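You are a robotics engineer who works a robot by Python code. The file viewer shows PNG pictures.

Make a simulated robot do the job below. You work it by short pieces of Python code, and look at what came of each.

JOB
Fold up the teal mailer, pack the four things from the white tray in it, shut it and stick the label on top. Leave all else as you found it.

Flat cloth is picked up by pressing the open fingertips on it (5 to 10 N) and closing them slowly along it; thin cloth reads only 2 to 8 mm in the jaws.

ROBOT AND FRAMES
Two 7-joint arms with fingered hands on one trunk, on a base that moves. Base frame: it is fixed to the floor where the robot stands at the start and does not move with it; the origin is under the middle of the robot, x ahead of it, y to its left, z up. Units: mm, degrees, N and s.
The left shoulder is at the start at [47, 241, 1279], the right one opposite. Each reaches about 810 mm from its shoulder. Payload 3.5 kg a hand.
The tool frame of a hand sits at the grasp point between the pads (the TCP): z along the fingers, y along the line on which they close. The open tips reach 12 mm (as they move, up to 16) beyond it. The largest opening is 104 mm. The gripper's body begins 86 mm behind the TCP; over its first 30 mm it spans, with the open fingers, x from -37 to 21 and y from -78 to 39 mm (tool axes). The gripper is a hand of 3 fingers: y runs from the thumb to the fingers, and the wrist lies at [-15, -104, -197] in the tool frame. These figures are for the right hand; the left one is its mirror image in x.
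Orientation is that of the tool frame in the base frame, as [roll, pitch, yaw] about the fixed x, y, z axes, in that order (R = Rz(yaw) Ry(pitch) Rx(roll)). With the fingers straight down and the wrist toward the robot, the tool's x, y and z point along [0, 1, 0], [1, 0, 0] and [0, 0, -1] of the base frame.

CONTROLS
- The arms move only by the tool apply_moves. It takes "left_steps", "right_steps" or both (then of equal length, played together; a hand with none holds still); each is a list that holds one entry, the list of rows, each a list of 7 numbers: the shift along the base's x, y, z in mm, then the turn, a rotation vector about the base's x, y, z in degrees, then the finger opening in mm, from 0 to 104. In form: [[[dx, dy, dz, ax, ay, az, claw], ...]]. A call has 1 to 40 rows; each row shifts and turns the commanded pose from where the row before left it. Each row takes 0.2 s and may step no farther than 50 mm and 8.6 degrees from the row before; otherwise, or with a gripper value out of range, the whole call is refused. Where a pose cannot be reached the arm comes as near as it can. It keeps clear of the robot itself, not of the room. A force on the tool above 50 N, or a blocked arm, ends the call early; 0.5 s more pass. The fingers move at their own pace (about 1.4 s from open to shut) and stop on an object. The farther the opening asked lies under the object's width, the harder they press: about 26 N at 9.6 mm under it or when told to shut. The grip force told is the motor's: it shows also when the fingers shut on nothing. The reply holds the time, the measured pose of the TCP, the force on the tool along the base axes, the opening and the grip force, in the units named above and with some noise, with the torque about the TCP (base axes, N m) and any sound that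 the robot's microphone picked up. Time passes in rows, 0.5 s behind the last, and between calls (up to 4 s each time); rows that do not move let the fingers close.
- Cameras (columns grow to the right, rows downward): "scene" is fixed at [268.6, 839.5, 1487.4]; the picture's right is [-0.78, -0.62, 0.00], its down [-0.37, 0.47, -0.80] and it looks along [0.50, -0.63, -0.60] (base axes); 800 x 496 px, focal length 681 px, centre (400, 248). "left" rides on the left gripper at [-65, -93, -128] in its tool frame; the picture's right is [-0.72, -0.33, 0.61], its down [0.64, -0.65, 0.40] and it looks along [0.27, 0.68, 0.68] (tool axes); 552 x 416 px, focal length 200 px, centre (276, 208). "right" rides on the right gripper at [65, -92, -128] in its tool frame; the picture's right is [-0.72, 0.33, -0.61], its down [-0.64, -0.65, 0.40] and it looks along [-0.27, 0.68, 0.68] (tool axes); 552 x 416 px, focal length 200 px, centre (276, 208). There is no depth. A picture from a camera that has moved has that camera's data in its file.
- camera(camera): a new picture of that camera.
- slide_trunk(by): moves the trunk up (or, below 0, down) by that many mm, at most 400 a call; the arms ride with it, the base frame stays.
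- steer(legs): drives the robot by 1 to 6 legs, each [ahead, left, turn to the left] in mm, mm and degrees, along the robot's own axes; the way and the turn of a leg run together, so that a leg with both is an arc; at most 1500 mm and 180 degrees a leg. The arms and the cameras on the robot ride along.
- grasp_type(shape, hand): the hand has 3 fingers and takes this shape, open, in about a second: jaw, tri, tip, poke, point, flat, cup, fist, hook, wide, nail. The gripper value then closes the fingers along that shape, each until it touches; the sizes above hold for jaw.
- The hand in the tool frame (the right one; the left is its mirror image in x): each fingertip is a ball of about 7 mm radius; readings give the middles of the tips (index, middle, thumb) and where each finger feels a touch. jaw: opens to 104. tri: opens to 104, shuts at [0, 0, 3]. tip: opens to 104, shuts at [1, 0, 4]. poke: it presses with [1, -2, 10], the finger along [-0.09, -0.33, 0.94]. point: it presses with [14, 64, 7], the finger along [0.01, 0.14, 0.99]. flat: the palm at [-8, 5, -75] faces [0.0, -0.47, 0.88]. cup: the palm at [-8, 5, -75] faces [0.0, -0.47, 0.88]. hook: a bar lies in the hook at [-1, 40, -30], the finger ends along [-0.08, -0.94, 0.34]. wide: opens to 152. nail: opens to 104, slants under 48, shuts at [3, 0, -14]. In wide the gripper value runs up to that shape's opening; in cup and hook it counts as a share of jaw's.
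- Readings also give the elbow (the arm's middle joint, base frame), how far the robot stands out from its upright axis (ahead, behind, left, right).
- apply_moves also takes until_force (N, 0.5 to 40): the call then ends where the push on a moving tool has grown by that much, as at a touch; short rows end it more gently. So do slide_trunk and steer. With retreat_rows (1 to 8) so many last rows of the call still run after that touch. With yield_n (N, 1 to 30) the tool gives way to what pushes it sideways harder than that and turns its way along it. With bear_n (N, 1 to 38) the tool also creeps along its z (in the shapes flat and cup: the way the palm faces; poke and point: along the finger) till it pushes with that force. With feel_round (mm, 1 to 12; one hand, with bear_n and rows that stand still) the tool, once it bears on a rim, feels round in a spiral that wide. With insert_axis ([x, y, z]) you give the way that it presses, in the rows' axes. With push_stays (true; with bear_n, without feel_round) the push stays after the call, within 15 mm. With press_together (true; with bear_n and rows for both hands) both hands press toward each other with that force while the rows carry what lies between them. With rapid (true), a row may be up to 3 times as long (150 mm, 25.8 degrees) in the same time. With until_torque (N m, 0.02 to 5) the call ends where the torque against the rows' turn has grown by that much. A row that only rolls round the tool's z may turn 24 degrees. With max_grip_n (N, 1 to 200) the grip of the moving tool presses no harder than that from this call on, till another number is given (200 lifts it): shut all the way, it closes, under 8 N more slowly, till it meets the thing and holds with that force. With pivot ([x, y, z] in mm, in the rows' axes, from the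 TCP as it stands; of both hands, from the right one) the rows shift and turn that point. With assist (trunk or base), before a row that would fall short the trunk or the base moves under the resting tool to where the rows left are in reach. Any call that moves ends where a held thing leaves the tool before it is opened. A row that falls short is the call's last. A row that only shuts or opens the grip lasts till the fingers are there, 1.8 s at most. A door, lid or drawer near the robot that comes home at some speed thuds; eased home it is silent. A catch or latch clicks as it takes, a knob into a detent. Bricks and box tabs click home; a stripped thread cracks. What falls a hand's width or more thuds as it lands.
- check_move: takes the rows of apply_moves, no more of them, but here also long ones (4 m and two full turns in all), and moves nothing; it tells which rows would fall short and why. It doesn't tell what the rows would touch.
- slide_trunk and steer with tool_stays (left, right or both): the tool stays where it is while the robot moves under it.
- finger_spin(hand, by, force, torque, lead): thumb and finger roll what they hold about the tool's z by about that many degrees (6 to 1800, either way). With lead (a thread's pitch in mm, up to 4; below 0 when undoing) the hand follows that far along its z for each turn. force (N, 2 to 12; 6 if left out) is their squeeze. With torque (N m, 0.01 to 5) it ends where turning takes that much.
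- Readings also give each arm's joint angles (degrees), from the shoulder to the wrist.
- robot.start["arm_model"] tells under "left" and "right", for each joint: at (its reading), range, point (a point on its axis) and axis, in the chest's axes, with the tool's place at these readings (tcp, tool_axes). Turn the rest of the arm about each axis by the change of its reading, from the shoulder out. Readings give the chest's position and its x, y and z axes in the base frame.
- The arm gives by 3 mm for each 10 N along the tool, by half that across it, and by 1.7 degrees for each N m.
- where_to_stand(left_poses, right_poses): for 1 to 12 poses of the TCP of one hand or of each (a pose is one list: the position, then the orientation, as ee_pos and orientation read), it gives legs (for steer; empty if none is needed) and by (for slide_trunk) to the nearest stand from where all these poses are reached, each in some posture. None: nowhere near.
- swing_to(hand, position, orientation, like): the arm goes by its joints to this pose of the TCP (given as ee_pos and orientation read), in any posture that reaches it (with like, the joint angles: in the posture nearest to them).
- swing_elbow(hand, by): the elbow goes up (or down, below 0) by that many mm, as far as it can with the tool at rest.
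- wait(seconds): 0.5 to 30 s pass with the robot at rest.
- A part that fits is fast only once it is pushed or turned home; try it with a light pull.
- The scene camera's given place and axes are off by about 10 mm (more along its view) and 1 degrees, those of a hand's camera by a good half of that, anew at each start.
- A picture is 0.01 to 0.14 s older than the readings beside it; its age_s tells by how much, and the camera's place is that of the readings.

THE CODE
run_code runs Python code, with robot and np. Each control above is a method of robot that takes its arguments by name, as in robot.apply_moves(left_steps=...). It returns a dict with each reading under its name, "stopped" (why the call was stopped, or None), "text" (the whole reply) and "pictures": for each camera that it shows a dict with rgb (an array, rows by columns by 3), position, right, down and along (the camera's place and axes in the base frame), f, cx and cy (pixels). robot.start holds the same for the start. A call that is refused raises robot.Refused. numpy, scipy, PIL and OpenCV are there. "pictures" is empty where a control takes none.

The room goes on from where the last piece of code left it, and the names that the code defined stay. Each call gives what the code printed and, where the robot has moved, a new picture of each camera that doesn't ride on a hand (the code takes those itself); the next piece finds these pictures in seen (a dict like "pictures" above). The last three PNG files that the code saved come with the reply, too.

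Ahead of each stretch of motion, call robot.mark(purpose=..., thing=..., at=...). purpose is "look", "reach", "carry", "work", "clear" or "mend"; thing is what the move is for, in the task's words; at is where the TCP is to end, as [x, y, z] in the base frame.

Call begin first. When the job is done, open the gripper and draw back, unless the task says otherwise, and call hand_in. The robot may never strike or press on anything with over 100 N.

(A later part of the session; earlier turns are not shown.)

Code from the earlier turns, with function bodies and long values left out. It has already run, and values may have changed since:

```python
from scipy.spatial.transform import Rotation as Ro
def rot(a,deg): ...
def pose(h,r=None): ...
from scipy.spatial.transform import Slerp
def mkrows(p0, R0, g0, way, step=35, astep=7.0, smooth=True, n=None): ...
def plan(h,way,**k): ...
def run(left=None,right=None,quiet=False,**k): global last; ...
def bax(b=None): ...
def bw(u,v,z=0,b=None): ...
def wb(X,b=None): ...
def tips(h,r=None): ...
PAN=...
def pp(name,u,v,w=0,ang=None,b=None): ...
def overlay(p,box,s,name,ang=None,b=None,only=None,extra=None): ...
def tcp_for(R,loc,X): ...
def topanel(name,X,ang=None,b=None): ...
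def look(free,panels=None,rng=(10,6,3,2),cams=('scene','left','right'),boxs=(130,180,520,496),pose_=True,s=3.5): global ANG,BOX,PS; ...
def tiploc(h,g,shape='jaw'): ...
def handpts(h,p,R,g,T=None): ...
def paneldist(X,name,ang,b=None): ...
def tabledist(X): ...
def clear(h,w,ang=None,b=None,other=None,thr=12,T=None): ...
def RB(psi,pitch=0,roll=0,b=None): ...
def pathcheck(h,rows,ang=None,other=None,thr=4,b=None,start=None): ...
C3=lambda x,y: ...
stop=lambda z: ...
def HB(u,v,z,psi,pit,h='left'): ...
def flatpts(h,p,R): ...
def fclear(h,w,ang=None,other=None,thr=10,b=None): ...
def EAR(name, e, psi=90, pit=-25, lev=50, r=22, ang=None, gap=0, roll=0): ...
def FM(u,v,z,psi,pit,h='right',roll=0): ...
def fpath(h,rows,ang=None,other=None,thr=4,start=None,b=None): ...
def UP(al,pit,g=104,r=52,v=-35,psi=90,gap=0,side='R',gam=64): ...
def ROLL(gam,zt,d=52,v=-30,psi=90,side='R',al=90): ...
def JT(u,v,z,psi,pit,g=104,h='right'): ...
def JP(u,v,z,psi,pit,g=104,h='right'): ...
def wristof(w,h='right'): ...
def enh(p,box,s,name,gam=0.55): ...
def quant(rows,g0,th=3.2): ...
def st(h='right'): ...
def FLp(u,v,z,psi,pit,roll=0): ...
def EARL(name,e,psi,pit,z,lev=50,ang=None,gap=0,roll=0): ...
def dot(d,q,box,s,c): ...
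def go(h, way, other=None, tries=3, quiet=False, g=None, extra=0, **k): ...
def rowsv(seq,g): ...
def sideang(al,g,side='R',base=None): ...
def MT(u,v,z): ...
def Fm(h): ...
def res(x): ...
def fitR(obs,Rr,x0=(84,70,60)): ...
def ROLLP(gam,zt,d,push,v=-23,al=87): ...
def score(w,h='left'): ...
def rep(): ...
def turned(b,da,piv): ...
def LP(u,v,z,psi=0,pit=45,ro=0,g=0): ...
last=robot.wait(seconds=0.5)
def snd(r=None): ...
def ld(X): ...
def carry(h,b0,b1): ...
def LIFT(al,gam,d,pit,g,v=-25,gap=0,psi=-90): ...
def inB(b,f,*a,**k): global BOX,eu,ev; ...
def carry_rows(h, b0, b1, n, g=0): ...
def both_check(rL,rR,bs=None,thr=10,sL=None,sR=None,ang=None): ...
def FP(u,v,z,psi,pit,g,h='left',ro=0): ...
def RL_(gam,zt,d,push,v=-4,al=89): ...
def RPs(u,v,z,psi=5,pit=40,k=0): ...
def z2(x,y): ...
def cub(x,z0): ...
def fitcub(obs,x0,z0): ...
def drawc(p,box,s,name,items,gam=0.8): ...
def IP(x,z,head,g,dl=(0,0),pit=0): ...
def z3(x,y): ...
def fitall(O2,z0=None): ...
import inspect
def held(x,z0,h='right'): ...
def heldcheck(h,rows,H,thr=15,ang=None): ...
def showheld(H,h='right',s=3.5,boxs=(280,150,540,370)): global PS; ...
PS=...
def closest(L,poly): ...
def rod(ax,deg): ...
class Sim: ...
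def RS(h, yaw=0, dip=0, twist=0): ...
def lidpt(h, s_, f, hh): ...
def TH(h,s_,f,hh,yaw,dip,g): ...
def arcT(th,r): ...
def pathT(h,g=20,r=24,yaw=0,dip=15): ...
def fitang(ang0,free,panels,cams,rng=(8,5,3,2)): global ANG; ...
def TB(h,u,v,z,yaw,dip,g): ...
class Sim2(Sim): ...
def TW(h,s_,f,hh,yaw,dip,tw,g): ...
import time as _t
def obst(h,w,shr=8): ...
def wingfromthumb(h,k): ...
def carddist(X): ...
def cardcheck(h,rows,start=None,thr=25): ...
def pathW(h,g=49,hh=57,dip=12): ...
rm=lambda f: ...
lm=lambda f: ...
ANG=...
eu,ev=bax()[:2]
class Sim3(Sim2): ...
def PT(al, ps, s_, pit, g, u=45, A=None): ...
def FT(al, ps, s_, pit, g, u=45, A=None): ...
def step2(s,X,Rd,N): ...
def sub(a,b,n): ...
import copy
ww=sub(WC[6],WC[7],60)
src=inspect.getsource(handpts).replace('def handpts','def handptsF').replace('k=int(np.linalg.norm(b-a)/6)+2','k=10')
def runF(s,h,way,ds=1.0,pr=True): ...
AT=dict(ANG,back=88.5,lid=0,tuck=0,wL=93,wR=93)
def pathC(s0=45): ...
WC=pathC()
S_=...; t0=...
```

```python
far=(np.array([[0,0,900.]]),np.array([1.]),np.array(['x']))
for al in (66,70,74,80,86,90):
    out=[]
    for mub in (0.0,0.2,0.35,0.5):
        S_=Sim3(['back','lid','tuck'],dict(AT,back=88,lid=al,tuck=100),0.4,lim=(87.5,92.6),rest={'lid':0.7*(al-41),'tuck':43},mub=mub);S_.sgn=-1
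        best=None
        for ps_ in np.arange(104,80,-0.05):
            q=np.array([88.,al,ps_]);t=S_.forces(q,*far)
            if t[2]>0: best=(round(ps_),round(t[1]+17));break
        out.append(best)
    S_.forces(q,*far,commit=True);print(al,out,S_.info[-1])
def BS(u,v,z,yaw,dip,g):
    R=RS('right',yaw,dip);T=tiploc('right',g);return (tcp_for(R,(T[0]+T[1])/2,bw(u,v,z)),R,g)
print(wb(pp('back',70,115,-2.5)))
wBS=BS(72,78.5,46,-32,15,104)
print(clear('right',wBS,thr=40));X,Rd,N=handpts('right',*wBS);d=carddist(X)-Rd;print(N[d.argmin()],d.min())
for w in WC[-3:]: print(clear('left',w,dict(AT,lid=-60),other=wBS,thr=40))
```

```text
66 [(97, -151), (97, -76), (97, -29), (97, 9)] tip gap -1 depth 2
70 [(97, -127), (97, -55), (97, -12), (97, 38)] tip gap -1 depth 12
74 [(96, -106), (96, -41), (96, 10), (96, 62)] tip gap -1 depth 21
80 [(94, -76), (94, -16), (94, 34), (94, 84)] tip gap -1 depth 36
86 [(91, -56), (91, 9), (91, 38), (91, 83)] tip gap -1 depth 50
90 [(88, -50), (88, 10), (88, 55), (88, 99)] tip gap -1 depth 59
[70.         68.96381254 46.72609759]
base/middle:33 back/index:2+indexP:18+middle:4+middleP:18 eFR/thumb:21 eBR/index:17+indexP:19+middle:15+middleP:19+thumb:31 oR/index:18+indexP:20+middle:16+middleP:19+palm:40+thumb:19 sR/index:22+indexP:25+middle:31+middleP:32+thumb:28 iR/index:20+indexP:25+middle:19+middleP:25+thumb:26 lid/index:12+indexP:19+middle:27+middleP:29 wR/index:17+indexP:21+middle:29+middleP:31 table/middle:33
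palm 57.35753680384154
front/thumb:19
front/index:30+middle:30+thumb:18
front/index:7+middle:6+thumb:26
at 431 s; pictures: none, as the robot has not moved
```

```python
def BS(u,v,z,yaw,dip,tw,g):
    # middle fingertip's centre at (u,v,z)
    R=RS('right',yaw,dip,tw);T=tiploc('right',g);return (tcp_for(R,T[1],bw(u,v,z)),R,g)
for tw in(38,-38):
    w=BS(80,78,48,-28,12,tw,67);print(tw,[wb(w[0]+w[1]@t).round(0) for t in tiploc('right',67)])
TWS=38
wBS=BS(80,78,48,-28,12,TWS,67)
for al in (0,30,60,72): print(al,clear('right',wBS,dict(AT,lid=al,tuck=100),thr=14))
wP1=BS(76,78,54,0,8,42,67);wP2=BS(76,78,30,0,8,40,67)
for w,al in((wP1,70),(wP2,90)): print([wb(w[0]+w[1]@t).round(0) for t in tiploc('right',67)],clear('right',w,dict(AT,lid=al,tuck=95),thr=14))
X,Rd,N=handpts('right',*wBS);d=carddist(X)-Rd;print(N[d.argmin()],d.min())
```

```text
38 [array([73., 86., 61.]), array([80., 78., 48.]), array([ 98.,  24., 105.])]
-38 [array([83., 68., 61.]), array([80., 78., 48.]), array([122.,  21.,   9.])]
0 back/index:9+middle:1 lid/index:12 wR/thumb:-6
30 back/index:9+middle:1 lid/index:13+thumb:12 wR/thumb:-7
60 back/index:9+middle:1 lid/index:13+thumb:-3 wR/thumb:-2
72 back/index:9+middle:1 lid/index:13+thumb:8 wR/thumb:9
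[array([75., 89., 67.]), array([76., 78., 54.]), array([ 69.,  26., 115.])] back/index:12+middle:1+middleP:7 eBR/middle:4+middleP:7 oR/middle:5+middleP:7 iR/middle:10 lid/index:14+middle:12 wR/middle:13
[array([75., 89., 43.]), array([76., 78., 30.]), array([70., 24., 90.])] back/index:13+middle:2+middleP:8 eBR/middle:5+middleP:8 oR/middle:5+middleP:7+thumb:13 sR/thumb:11 iR/middle:11+thumb:12 lid/thumb:8 wR/thumb:12
palm 69.21184783933202
at 431 s; pictures: none, as the robot has not moved
```

```python
def minclear(w,als=(0,20,40,55,65,72),h='right',skip=('back',)):
    X,Rd,N=handpts(h,*w);m=(99,None)
    for al in als:
        A=dict(AT,lid=al,tuck=100)
        for k in PAN:
            if k in skip or k.startswith('e'): continue
            d=paneldist(X,k,A)-Rd
            if d.min()<m[0]: m=(round(d.min(),1),k,N[d.argmin()],al)
    return m
for g_,yaw,tw in((76,-30,10),(76,-34,20),(76,-40,30),(76,-44,36)):
    w=BS(80,78,50,yaw,10,tw,g_);X,Rd,N=handpts('right',*w);d=carddist(X)-Rd
    print(g_,yaw,tw,wb(w[0]+w[1]@tiploc('right',g_)[2]).round(0),minclear(w),'card',N[d.argmin()],d.min().round(0),'table',(tabledist(X)-Rd).min().round(0),wb(wristof(w)).round(0))
wBS=BS(80,78,50,-35,10,20,76)
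pr_,Rr=pose('right')
wayR=[(bw(135,52,92),RS('right',-22,13,7),58),(wBS[0]+16*eu+8*ev+[0,0,6],RS('right',-32,11,17),76),wBS]
rR=quant(plan('right',wayR,n=9),49);print([round(r[6]) for r in rR]);pathcheck('right',rR,thr=6);cardcheck('right',rR,thr=35)
UT=60
def pathC(s0=44,u=UT):
    P=lambda *a:PT(*a,u=u);F=lambda *a:FT(*a,u=u)
    return [P(1,0,s0,16,28),P(1,0,s0,16,0),P(2,15,s0,27,0),P(3,35,s0,42,0),P(4,55,s0,56,0),P(5,75,s0,68,0),P(6,91,s0,77,0),
       F(9,98,s0-4,74,28),F(21,103,s0-6,67,34),F(36,105,s0-8,59,38),F(51,106,s0-10,52,38),F(63,106,s0-11,48,38),F(73,104,s0-12,45,38)]
AT=dict(ANG,back=89,lid=0,tuck=0,wL=93,wR=93);WC=pathC()
pl,Rl=pose('left')
wayL=[(pl+[0,0,35]-8*ev,Rl,0),(bw(15,-4,170),RB(0,4),18),(bw(45,8,255),RB(0,18),40),(bw(58,45,287),RB(0,20),40),(WC[0][0]+[0,0,18]-2*ev,RB(0,17),34),WC[0]]
rL=[[0,0,9.,0,0,0,0.]]+quant(mkrows(pl,Rl,0,wayL,n=13),0);rL[-1][6]=rL[-2][6]=rL[-3][6]=30.
print([round(r[6]) for r in rL],max(np.linalg.norm(r[:3]) for r in rL));pathcheck('left',rL,thr=9,start=(pl-[0,0,9],Rl))
print(robot.check_move(left_steps=[rL+mkrows(*WC[0],WC[1:],n=25)])['text']);print(robot.check_move(right_steps=[rR])['text'])
for w in WC[-4:]: print(clear('left',w,dict(AT,lid=-60,wR=0),other=wBS,thr=25))
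```

```text
76 -30 10 [121.   2.  76.] (np.float64(3.7), 'lid', np.str_('index'), 0) card palm 58.0 table 46.0 [322.  48. 106.]
76 -34 20 [120.   9.  91.] (np.float64(6.0), 'lid', np.str_('index'), 0) card palm 58.0 table 46.0 [316.  67. 131.]
76 -40 30 [120.  18. 104.] (np.float64(8.1), 'lid', np.str_('index'), 0) card wrist 48.0 table 46.0 [306.  97. 155.]
76 -44 36 [119.  25. 111.] (np.float64(9.2), 'lid', np.str_('index'), 0) card wrist 38.0 table 46.0 [297. 117. 168.]
[49, 54, 54, 60, 64, 68, 73, 73, 73]
  row 9 back/index:4+middle:1 lid/index:5
card []
[0, 0, 0, 8, 13, 18, 24, 29, 35, 40, 40, 30, 30, 30] 25.650030485552126
  row 1 lid/indexP:5+middleP:1+palm:6
  row 2 lid/middleP:7
left hand would fall short: row 36, 37, 38, 39 (row 36: the arm would meet the robot's body; short by 17.0 mm and 4.0 degrees; the last pose is in reach with the trunk moved by 50.0 mm; with assist the robot looks for a place from which the rows are in reach)
left fingertips at the last pose, as now bent (base frame): [[637.0, 171.0, 868.0], [640.0, 187.0, 869.0], [634.0, 179.0, 864.0]]
every row is in reach
right fingertips at the last pose, as now bent (base frame): [[792.0, 133.0, 876.0], [789.0, 129.0, 860.0], [736.0, 106.0, 892.0]]

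front/thumb:16
front/thumb:18
front/index:4+middle:4
at 431 s; pictures: scene
```

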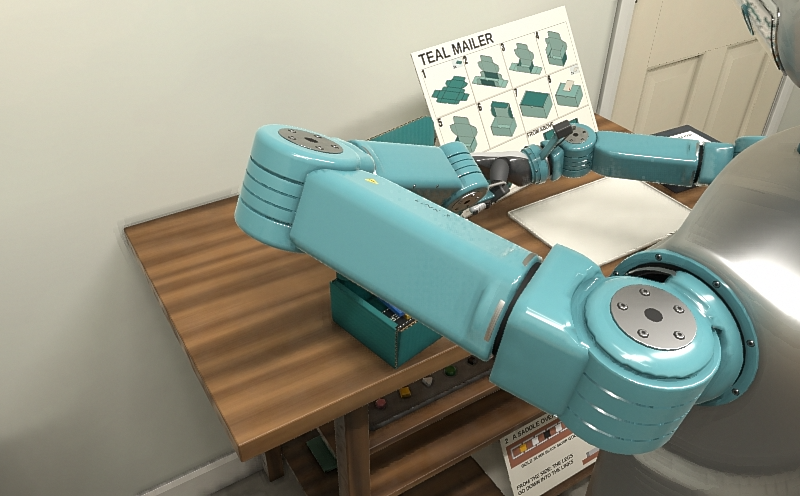

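```python
def RT(pit,sw): return RB(0,pit)@rot([0,1,0],sw)
print(wb(wristof((bw(0,0,0),RT(45,0)),'left')).round(0),wb(wristof((bw(0,0,0),RT(45,25)),'left')).round(0),wb(wristof((bw(0,0,0),RT(45,-25)),'left')).round(0))
def PT(al,ps,s_,pit,g,u=60,sw=0,A=None):
    X=pp('tuck',u,271+s_,-1.25,dict(A or AT,lid=al,tuck=ps));R=RT(pit,sw);return (tcp_for(R,[0,0,3.3],X),R,g)
def FT(al,ps,s_,pit,g,u=60,sw=0,A=None):
    A=dict(A or AT,lid=al,tuck=ps);X=pp('tuck',u,271+s_,-9.5,A);R=RT(pit,sw);p=tcp_for(R,[2.5,tiploc('left',g)[0,1],4],X+R@[2.5,0,0])
    n=pp('tuck',u,271+s_,-10.5,A)-X;T=tiploc('left',g)[:2]@R.T+p;p=p-n*((T-X)@n).min()
    return (p,R,g)
def pathC(s0=44,u=60,sw=0,pe=45):
    P=lambda *a:PT(*a,u=u,sw=sw);F=lambda *a:FT(*a,u=u,sw=sw);pi=np.linspace(74,pe,6)
    return [P(1,0,s0,16,28),P(1,0,s0,16,0),P(2,15,s0,27,0),P(3,35,s0,42,0),P(4,55,s0,56,0),P(5,75,s0,68,0),P(6,91,s0,77,0),
       F(9,98,s0-4,pi[0],28),F(21,103,s0-6,pi[1],34),F(36,105,s0-8,pi[2],38),F(51,106,s0-10,pi[3],38),F(63,106,s0-11,pi[4],38),F(73,104,s0-12,pi[5],38)]
for u_,sw,pe in((60,0,28),(60,0,15),(45,0,28),(60,-15,45),(60,-25,45),(60,-15,30),(60,15,45)):
    W=pathC(u=u_,sw=sw,pe=pe);rows=mkrows(pl,Rl,0,[(bw(15,-4,170),RB(0,4),18),W[0]],n=10)+mkrows(*W[0],W[1:],n=28)
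    print(u_,sw,pe,wristof(W[-1],'left').round(0),robot.check_move(left_steps=[rows])['text'].split('\n')[0][:150])
```

```text
[ -15. -213.   66.] [  70. -204.   57.] [ -97. -195.   48.]
60 0 28 [ 454.  216. 1001.] left hand would fall short: row 32, 33, 34, 35, 36, 37, 38 (row 32: the arm would meet the robot's body; short by 13.0 mm and 3.0 degrees; the last po
60 0 15 [ 486.  212. 1045.] left hand would fall short: row 30, 31, 32, 33, 34, 35, 36, 37, 38 (row 30: the arm would meet the robot's body; short by 4.0 mm and 1.0 degrees; anot
45 0 28 [ 456.  231. 1001.] left hand would fall short: row 32, 33, 34, 35, 36, 37, 38 (row 32: the arm would meet the robot's body; short by 15.0 mm and 4.0 degrees; the last po
60 -15 45 [442. 270. 927.] left hand would fall short: row 36, 37, 38 (row 36: the arm would meet the robot's body; short by 7.0 mm and 2.0 degrees; the last pose is in reach wi
60 -25 45 [455. 300. 917.] every row is in reach
60 -15 30 [461. 267. 984.] left hand would fall short: row 33, 34, 35, 36, 37, 38 (row 33: the arm would meet the robot's body; short by 10.0 mm and 2.0 degrees; the last pose i
60 15 45 [424. 167. 933.] left hand would fall short: row 24, 25, 26, 27, 28 (row 24: joint 2, 6 at its end (1 is at the shoulder); short by 4.0 mm and 2.0 degrees; another pos
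at 431 s; pictures: scene
```

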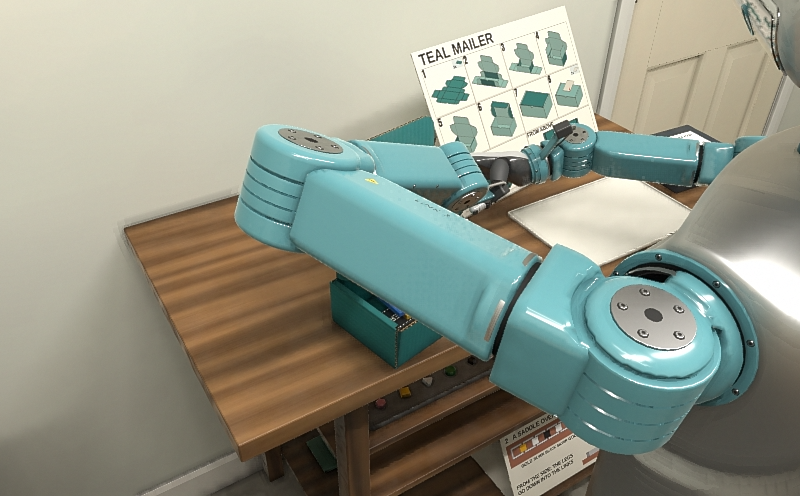

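```python
SW=-30
WC=pathC(u=62,sw=SW,pe=47)
for mu in(0.3,):
    S_=Sim3(['back','lid','tuck'],AT,mu,lim=(87.5,92.6));S_.run('left',WC,ds=0.8)
wayL=[(pl+[0,0,35]-8*ev,Rl,0),(bw(15,-4,170),RT(4,-6),18),(bw(42,8,255),RT(18,-22),40),(bw(52,45,290),RT(20,SW),40),(WC[0][0]+[0,0,20]-2*ev-6*eu,RT(17,SW),34),WC[0]]
rL=[[0,0,9.,0,0,0,0.]]+quant(mkrows(pl,Rl,0,wayL,n=13),0);rL[-1][6]=rL[-2][6]=rL[-3][6]=30.
pathcheck('left',rL,thr=7,start=(pl-[0,0,9],Rl))
print(robot.check_move(left_steps=[rL+mkrows(*WC[0],WC[1:],n=26)])['text'])
for w,(al,ps_) in zip(WC[-6:],((9,98),(21,103),(36,105),(51,106),(63,106),(73,104))): print(clear('left',w,dict(AT,lid=al,tuck=ps_),other=wBS,thr=14))
```

```text
1 [87.  2.  7.] rest [76.  0.  0.] F [0.  0.1 0.3] ['tuck/middle@(53,310) N1.0 r0.0', 'tuck/thumb@(62,315) N8.7 r0.3', 'tuck/index@(67,319) N7.5 r0.3', 'tip gap 148 depth -189'] 
   2 [87.  5. 13.] rest [76.  0.  0.] F [ 0.   0.2 -1.3] ['tuck/middle@(53,310) N0.7 r0.3', 'tuck/thumb@(62,314) N8.6 r0.0', 'tuck/index@(67,319) N8.1 r0.2', 'tip gap 130 depth -188'] 
   3 [87.  6. 31.] rest [76.  0.  0.] F [-0.   0.9 -4.5] ['tuck/middle@(53,308) N2.7 r0.3', 'tuck/thumb@(62,314) N8.1 r0.1', 'tuck/index@(67,318) N7.3 r0.3', 'tip gap 106 depth -180'] 
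   4 [87.  8. 51.] rest [76.  0.  7.] F [ 0.   1.3 -5.4] ['tuck/middle@(53,307) N6.1 r0.3', 'tuck/thumb@(62,314) N8.1 r0.1', 'tuck/index@(67,316) N5.8 r0.3', 'tip gap 86 depth -164'] 
   5 [87.  9. 72.] rest [76.  0. 22.] F [ 0.   1.6 -6.3] ['tuck/middle@(53,305) N10.8 r0.3', 'tuck/thumb@(62,315) N9.1 r0.2', 'tuck/index@(67,314) N4.2 r0.3', 'tip gap 72 depth -142'] 
   6 [87. 10. 89.] rest [76.  0. 34.] F [-0.   1.9 -7.5] ['tuck/middle@(53,305) N15.4 r0.2', 'tuck/thumb@(62,316) N10.9 r0.3', 'tuck/index@(67,314) N3.2 r0.3', 'tip gap 68 depth -122'] 
   7 [87. 12. 94.] rest [76.  0. 37.] F [-1.3  1.8 -4.7] ['tuck/middle@(53,305) N4.9 r0.3', 'tip gap 63 depth -113'] 
   8 [87. 24. 99.] rest [76.  0. 40.] F [-1.3  2.5 -4.4] ['tuck/middle@(53,306) N5.0 r0.3', 'tip gap 42 depth -90'] 
   9 [ 87.  39. 100.] rest [76.  0. 42.] F [-1.3  3.2 -3.8] ['tuck/middle@(53,306) N5.0 r0.3', 'tip gap 21 depth -61'] 
   10 [ 87.  54. 100.] rest [76.  9. 43.] F [-1.3  4.  -3. ] ['tuck/middle@(53,306) N5.0 r0.3', 'tip gap 8 depth -28'] 
   11 [ 87.  66. 100.] rest [76. 17. 43.] F [-1.3  4.5 -2.2] ['tuck/middle@(53,306) N4.9 r0.3', 'tip gap 4 depth 1'] 
   12 [87. 76. 98.] rest [76. 24. 43.] F [-1.3  4.6 -1.4] ['tuck/middle@(53,306) N4.8 r0.3', 'tip gap 2 depth 24'] 
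  row 1 lid/indexP:5+middleP:1+palm:6
every row is in reach
left fingertips at the last pose, as now bent (base frame): [[631.0, 171.0, 869.0], [639.0, 184.0, 865.0], [630.0, 179.0, 862.0]]
tuck/index:5+middle:0+thumb:13
tuck/index:8+middle:-0+thumb:10
tuck/index:9+middle:-0
tuck/index:9+middle:0
tuck/index:8+middle:0
front/index:7+middle:1 tuck/index:7+middle:0
at 431 s; pictures: scene
```

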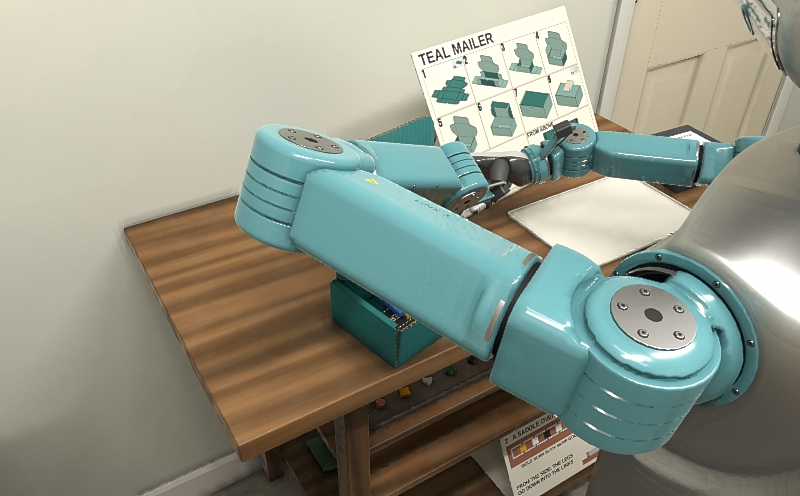

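```python
WC=pathC(s0=47,u=62,sw=SW,pe=47)
wayL[-1]=WC[0];wayL[-2]=(WC[0][0]+[0,0,19]-2*ev-6*eu,RT(17,SW),34)
rL=[[0,0,9.,0,0,0,0.]]+quant(mkrows(pl,Rl,0,wayL,n=13),0);rL[-1][6]=rL[-2][6]=rL[-3][6]=30.
rR=quant(plan('right',wayR,n=10),49)
for r in rR:
    if r[6]>72: r[6]=76.
rR[-1][6]=76.
rR=[[0]*6+[49.]]*0+rR
both_check(rL,rR+[[0]*6+[76.]]*4,thr=8,sL=(pl-[0,0,9],Rl))
robot.mark(purpose='reach',thing='tuck flap of the lid; right hand to brace the mailer',at=[float(v) for v in WC[0][0]])
run(left=rL,right=rR,quiet=True);rep();st('left');st('right');print(wb(pose('left')[0]),wb(WC[0][0]),wb(pose('right')[0]),wb(wBS[0]))
look(['lid','back'],panels=['front','oR','oL','back','lid','wR','wL','tuck'],rng=(4,3,2));eu,ev=bax()[:2]
overlay(PS['scene'],(250,60,560,380),3.8,'a.png')
```

```text
row 1 L lid/indexP:5+middleP:1+palm:6
row 2 L lid/middleP:7
['time_s: 434.7']
[array([ 64.9,  83.2, 258.3]), array([ 50.4,  85.1, 250.9]), array([ 57.9,  40.5, 244.1])] None grip 0.1 [[-6.1, 21.6, 3.9], [10.2, 21.2, 3.4], [0.6, -23.5, 2.7]] F [-0.1 -0.2  0.6]
[array([73.8, 83.7, 67.6]), array([79.6, 80.7, 52.2]), array([120.8,  10.9,  92. ])] None grip 0.1 [[6.8, 45.2, 4.2], [-10.0, 45.1, 3.9], [0.2, -44.6, 2.8]] F [ 0.3 -0.1 -1.2]
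[ 57.37005105  62.42053516 252.9       ] [ 60.35        67.48628613 252.48605601] [101.44020475  48.38124911  77.3       ] [101.43343567  46.55237489  75.86606273]
edgefit [731.9 223.2 803.3] -8.37 {'lid': np.float64(4.7), 'back': np.float64(86.1)} n [90, 69, 207] med 1.03
at 435 s; pictures: scene, l.png, r.png, a.png
```

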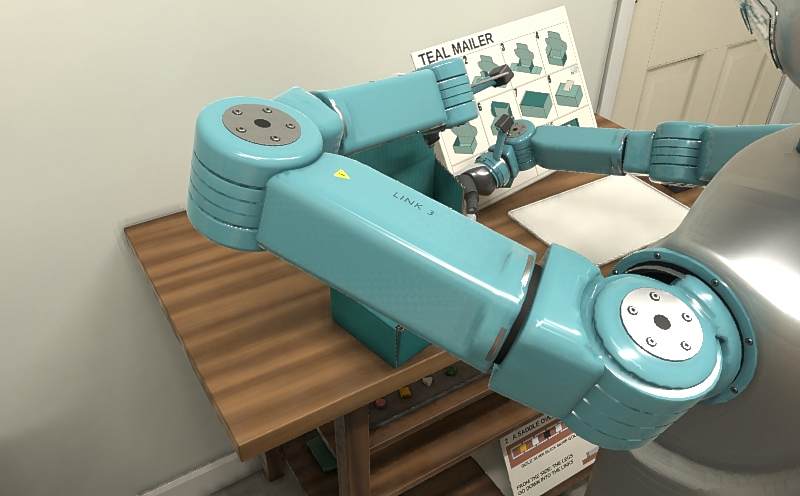

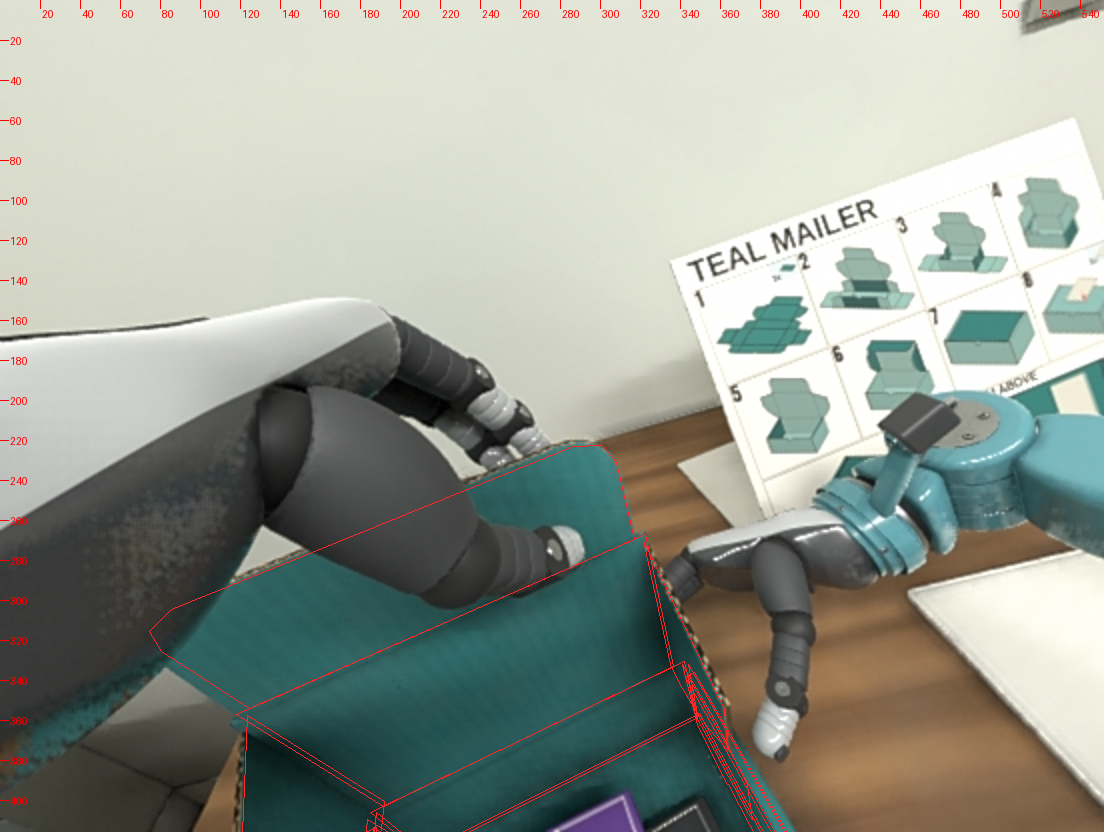

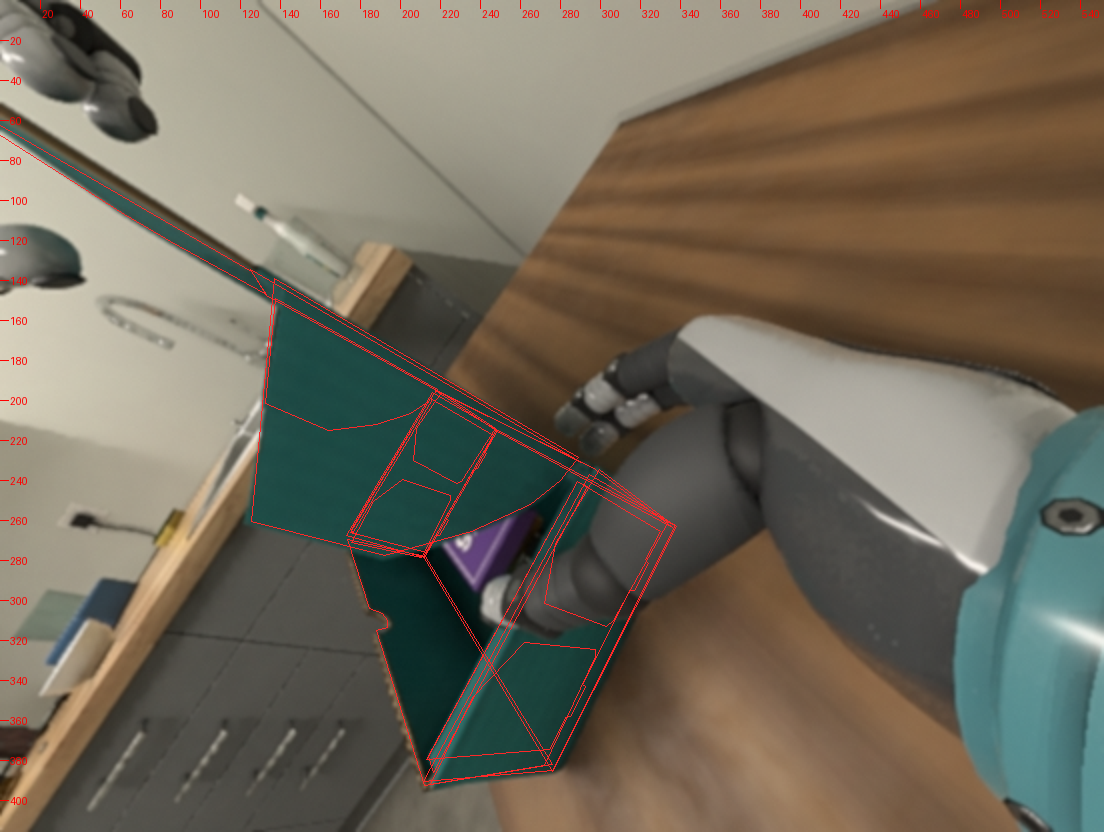

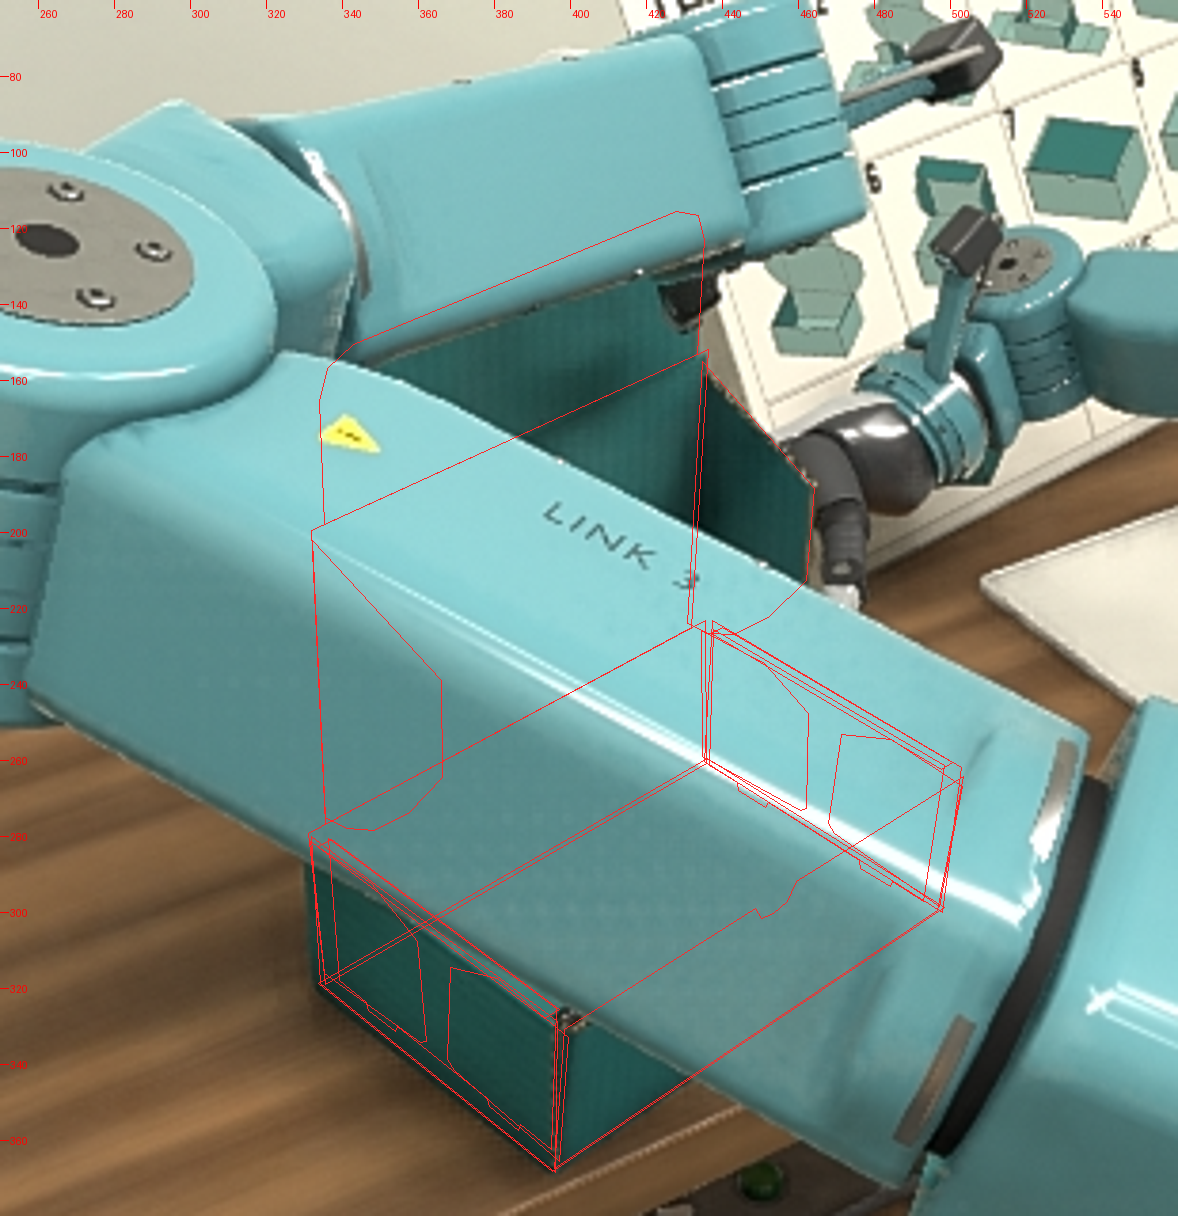

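```python
AT=dict(ANG,back=86.5,lid=0,tuck=0,wL=93,wR=93);DA=3.3
def pathC(s0=47,u=62,sw=SW,pe=47):
    P=lambda al,*a:PT(al+DA,*a,u=u,sw=sw);F=lambda al,*a:FT(al+DA,*a,u=u,sw=sw);pi=np.linspace(74,pe,6)
    return [P(1,0,s0,16,28),P(1,0,s0,16,0),P(2,15,s0,27,0),P(3,35,s0,42,0),P(4,55,s0,56,0),P(5,75,s0,68,0),P(6,91,s0,77,0),
       F(9,98,s0-5,pi[0],28),F(21,103,s0-7,pi[1],34),F(36,105,s0-9,pi[2],38),F(51,106,s0-11,pi[3],38),F(63,106,s0-12,pi[4],38),F(72,104,s0-13,pi[5],38)]
WC=pathC()
print(wb(WC[0][0]),wb(pose('left')[0]),[topanel('tuck',t[None])[0].round(1) for t in tips('left')],topanel('back',tips('right')[1][None]).round(1))
d=WC[0][0]-pose('left')[0];d-=eu*(d@eu)
gap=-topanel('back',tips('right')[1][None])[0][2]-2.5-7;print(d,gap)
rL=[[*map(float,d),0,0,0,18.],[0]*7,[0]*7]
rR=[[*map(float,-ev*gap),0,0,0,76.]]
robot.mark(purpose='reach',thing='tuck flap of the lid',at=[float(v) for v in WC[0][0]])
run(left=rL,right=rR,quiet=True,max_grip_n=8);rep();st('left');st('right');print(last['left_grip_width'])
look(['lid','tuck'],panels=['lid','wR','wL','tuck'],rng=(6,3,2),pose_=False)
print([topanel('tuck',t[None])[0].round(1) for t in tips('left')])
```

```text
[ 60.35        68.18353574 252.34366382] [ 55.92096638  64.68175151 252.9       ] [array([ 63.2, 326.5, -17.5]), array([ 48.7, 319.1, -19.1]), array([ 56.7, 312.9,  25.5])] [[ 78.  121.4 -13.8]]
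[ 3.46444283 -0.51002811 -0.55633618] 4.315065916934886
['time_s: 437.3']
[array([ 65.8,  74.1, 252.4]), array([ 49. ,  75.7, 244.9]), array([ 58.6,  61.7, 246.9])] [[-8.0, 1.4, 3.2], [9.5, -1.1, 0.5], [0.3, -3.6, 3.8]] grip 8.5 [[-7.5, 5.3, 4.4], [10.9, 4.9, 2.8], [-0.2, -8.1, 2.6]] F [-0.1 -0.2 -0.3]
[array([74. , 80.8, 69. ]), array([79.9, 77.8, 53.5]), array([122.1,   8.6,  93.3])] None grip 0.2 [[6.8, 45.2, 4.2], [-10.0, 45.1, 3.9], [0.2, -44.6, 2.8]] F [ 0.3 -0.2  0.1]
0.9
edgefit [731.9 223.2 803.3] -8.37 {'lid': np.float64(3.5), 'tuck': np.float64(4.6)} n [25, 54, 96] med 1.12
[array([ 65.8, 320.5,  -6.3]), array([ 49. , 313. ,  -7.3]), array([ 58.6, 316. ,   6.5])]
at 437 s; pictures: scene, a.png, l.png, r.png
```

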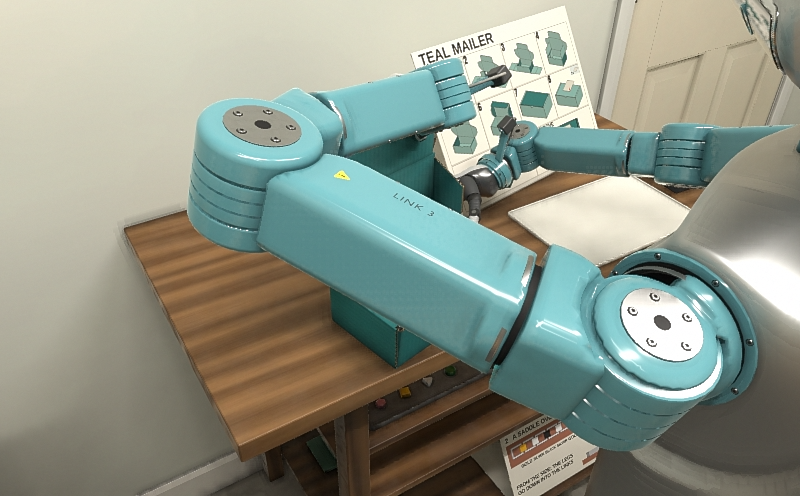

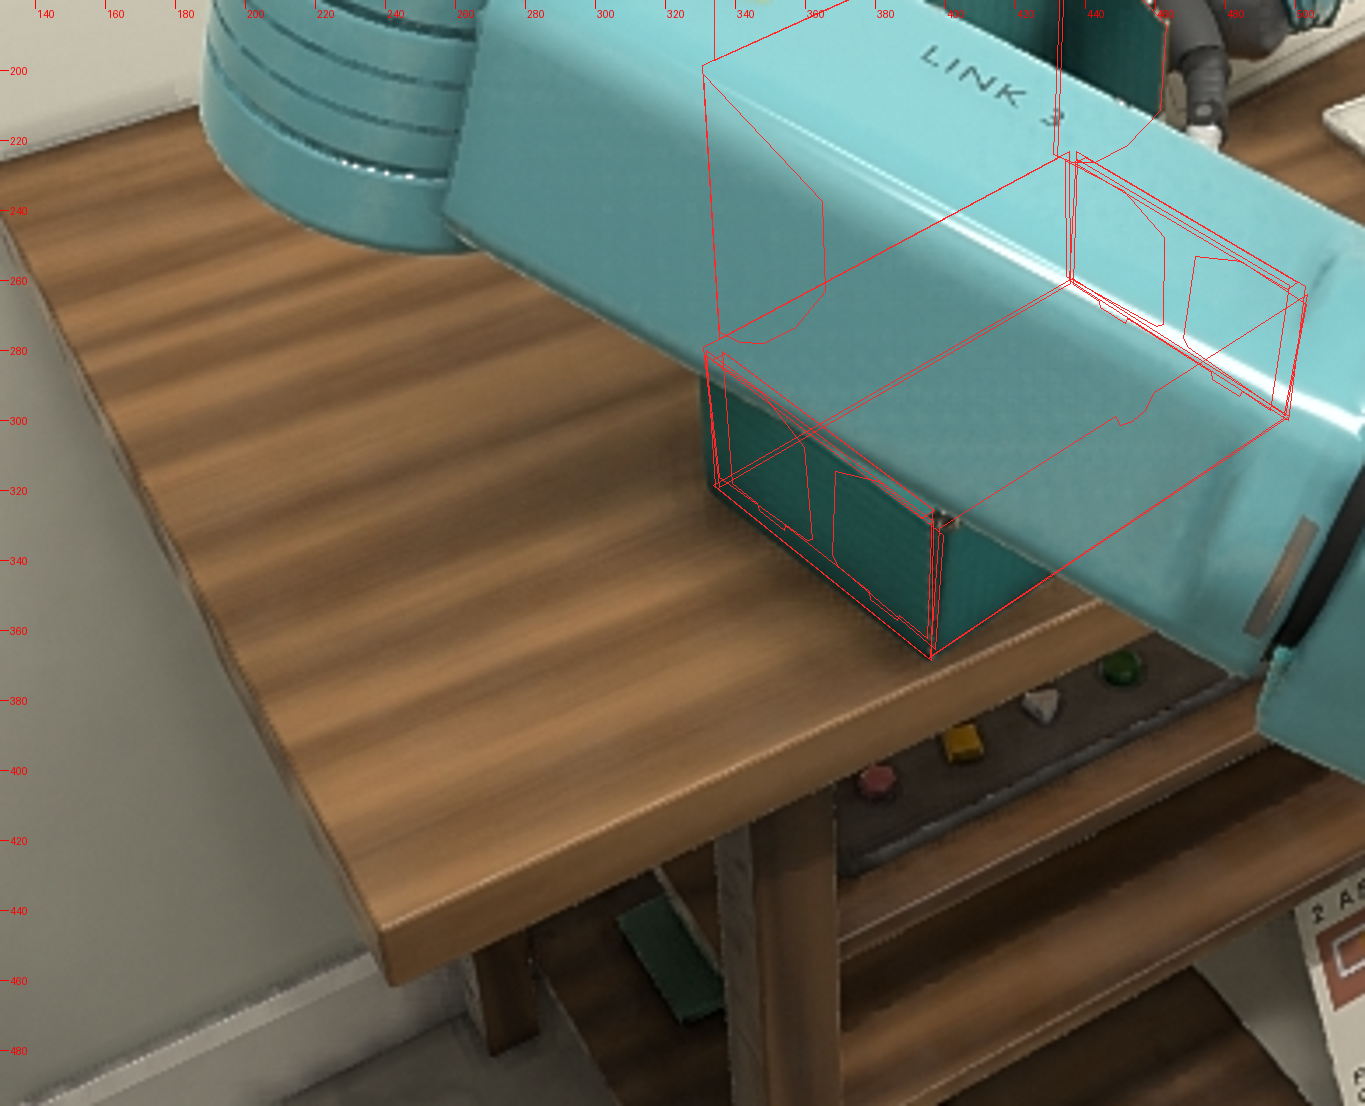

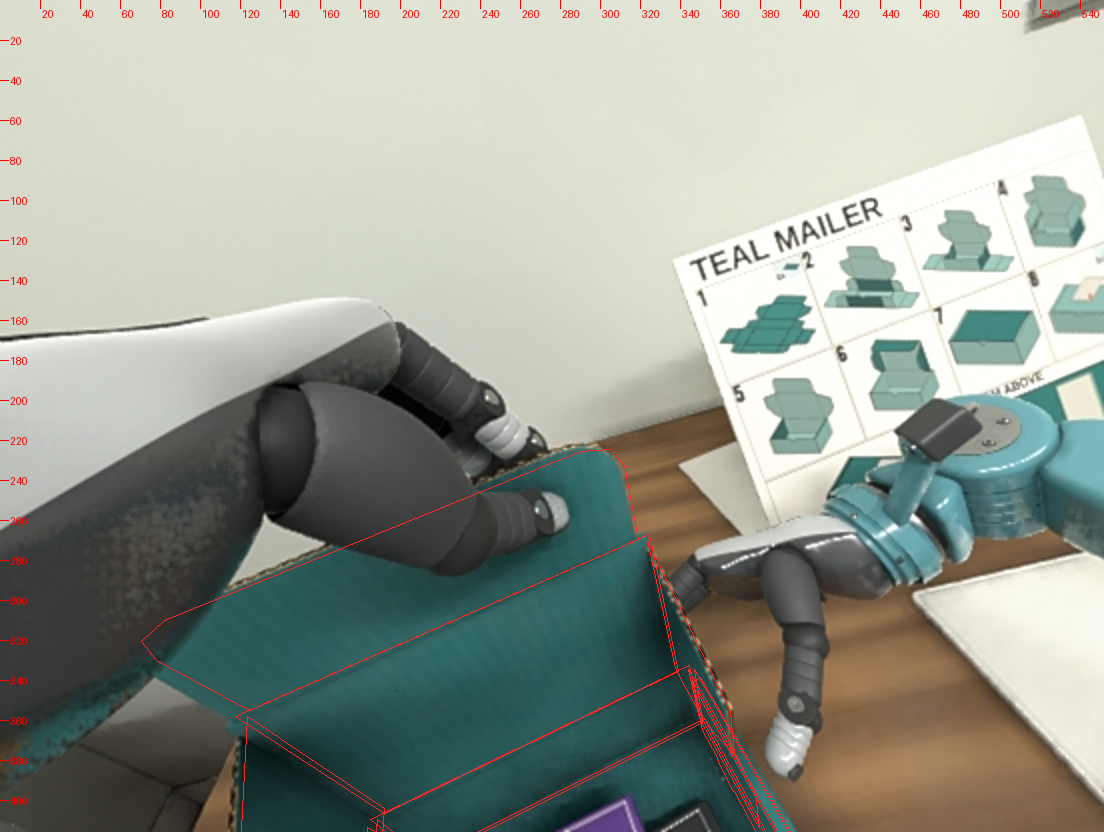

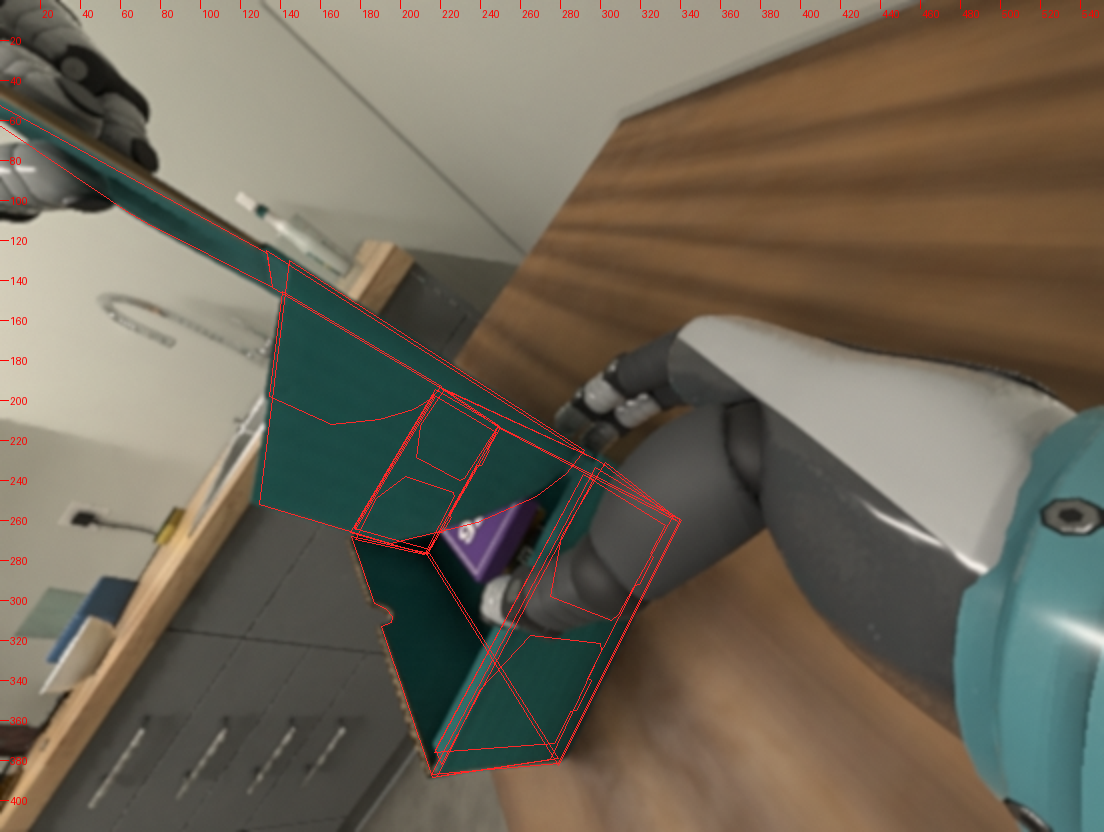

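```python
WC=pathC(s0=46,u=59)
robot.mark(purpose='work',thing='fold the tuck flap of the lid',at=[float(v) for v in WC[6][0]])
rL=[r[:6]+[0.] for r in plan('left',WC[2:5],step=8,astep=6)];print(len(rL))
run(left=rL,quiet=True);rep();st('left');st('right');print(last['left_grip_width'])
ANG.update(lid=8,tuck=52)
def lk(rng=(10,6,3,2),free=('lid','tuck'),pose_=False):
    look(list(free),panels=['lid','wR','wL','tuck']+(['front','oR','oL'] if pose_ else []),rng=rng,pose_=pose_)
    print([topanel('tuck',t[None])[0].round(1) for t in tips('left')])
    overlay(PS['right'],(0,40,380,416),3.2,'r.png');overlay(PS['scene'],(250,60,560,380),3.2,'a.png')
lk()
```

```text
7
['time_s: 439.2']
[array([ 65.6,  26. , 241.7]), array([ 48.2,  30. , 236. ]), array([ 59.1,  18.1, 230.2])] [[-7.2, 3.7, 3.7], [9.7, 1.0, 2.6], [-0.3, -1.5, 4.7]] grip 7.8 [[-6.5, 8.2, 5.8], [11.8, 5.8, 2.6], [-0.9, -5.7, 2.2]] F [-1.  -1.3  8.6]
[array([72.7, 81.6, 68.9]), array([78.7, 79.5, 52.3]), array([120.7,   9.4,  93.2])] None grip 0.0 [[6.8, 45.2, 4.2], [-10.9, 46.1, 3.5], [0.2, -44.6, 2.8]] F [-0.7  0.9  0.2]
0.5
edgefit [731.9 223.2 803.3] -8.37 {'lid': np.float64(14.5), 'tuck': np.float64(31.7)} n [34, 40, 114] med 1.53
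[array([ 65.6, 316.2, -12.9]), array([ 48.2, 309.4, -12. ]), array([ 59.1, 313.1,   0.7])]
at 439 s; pictures: scene, l.png, r.png, a.png
```

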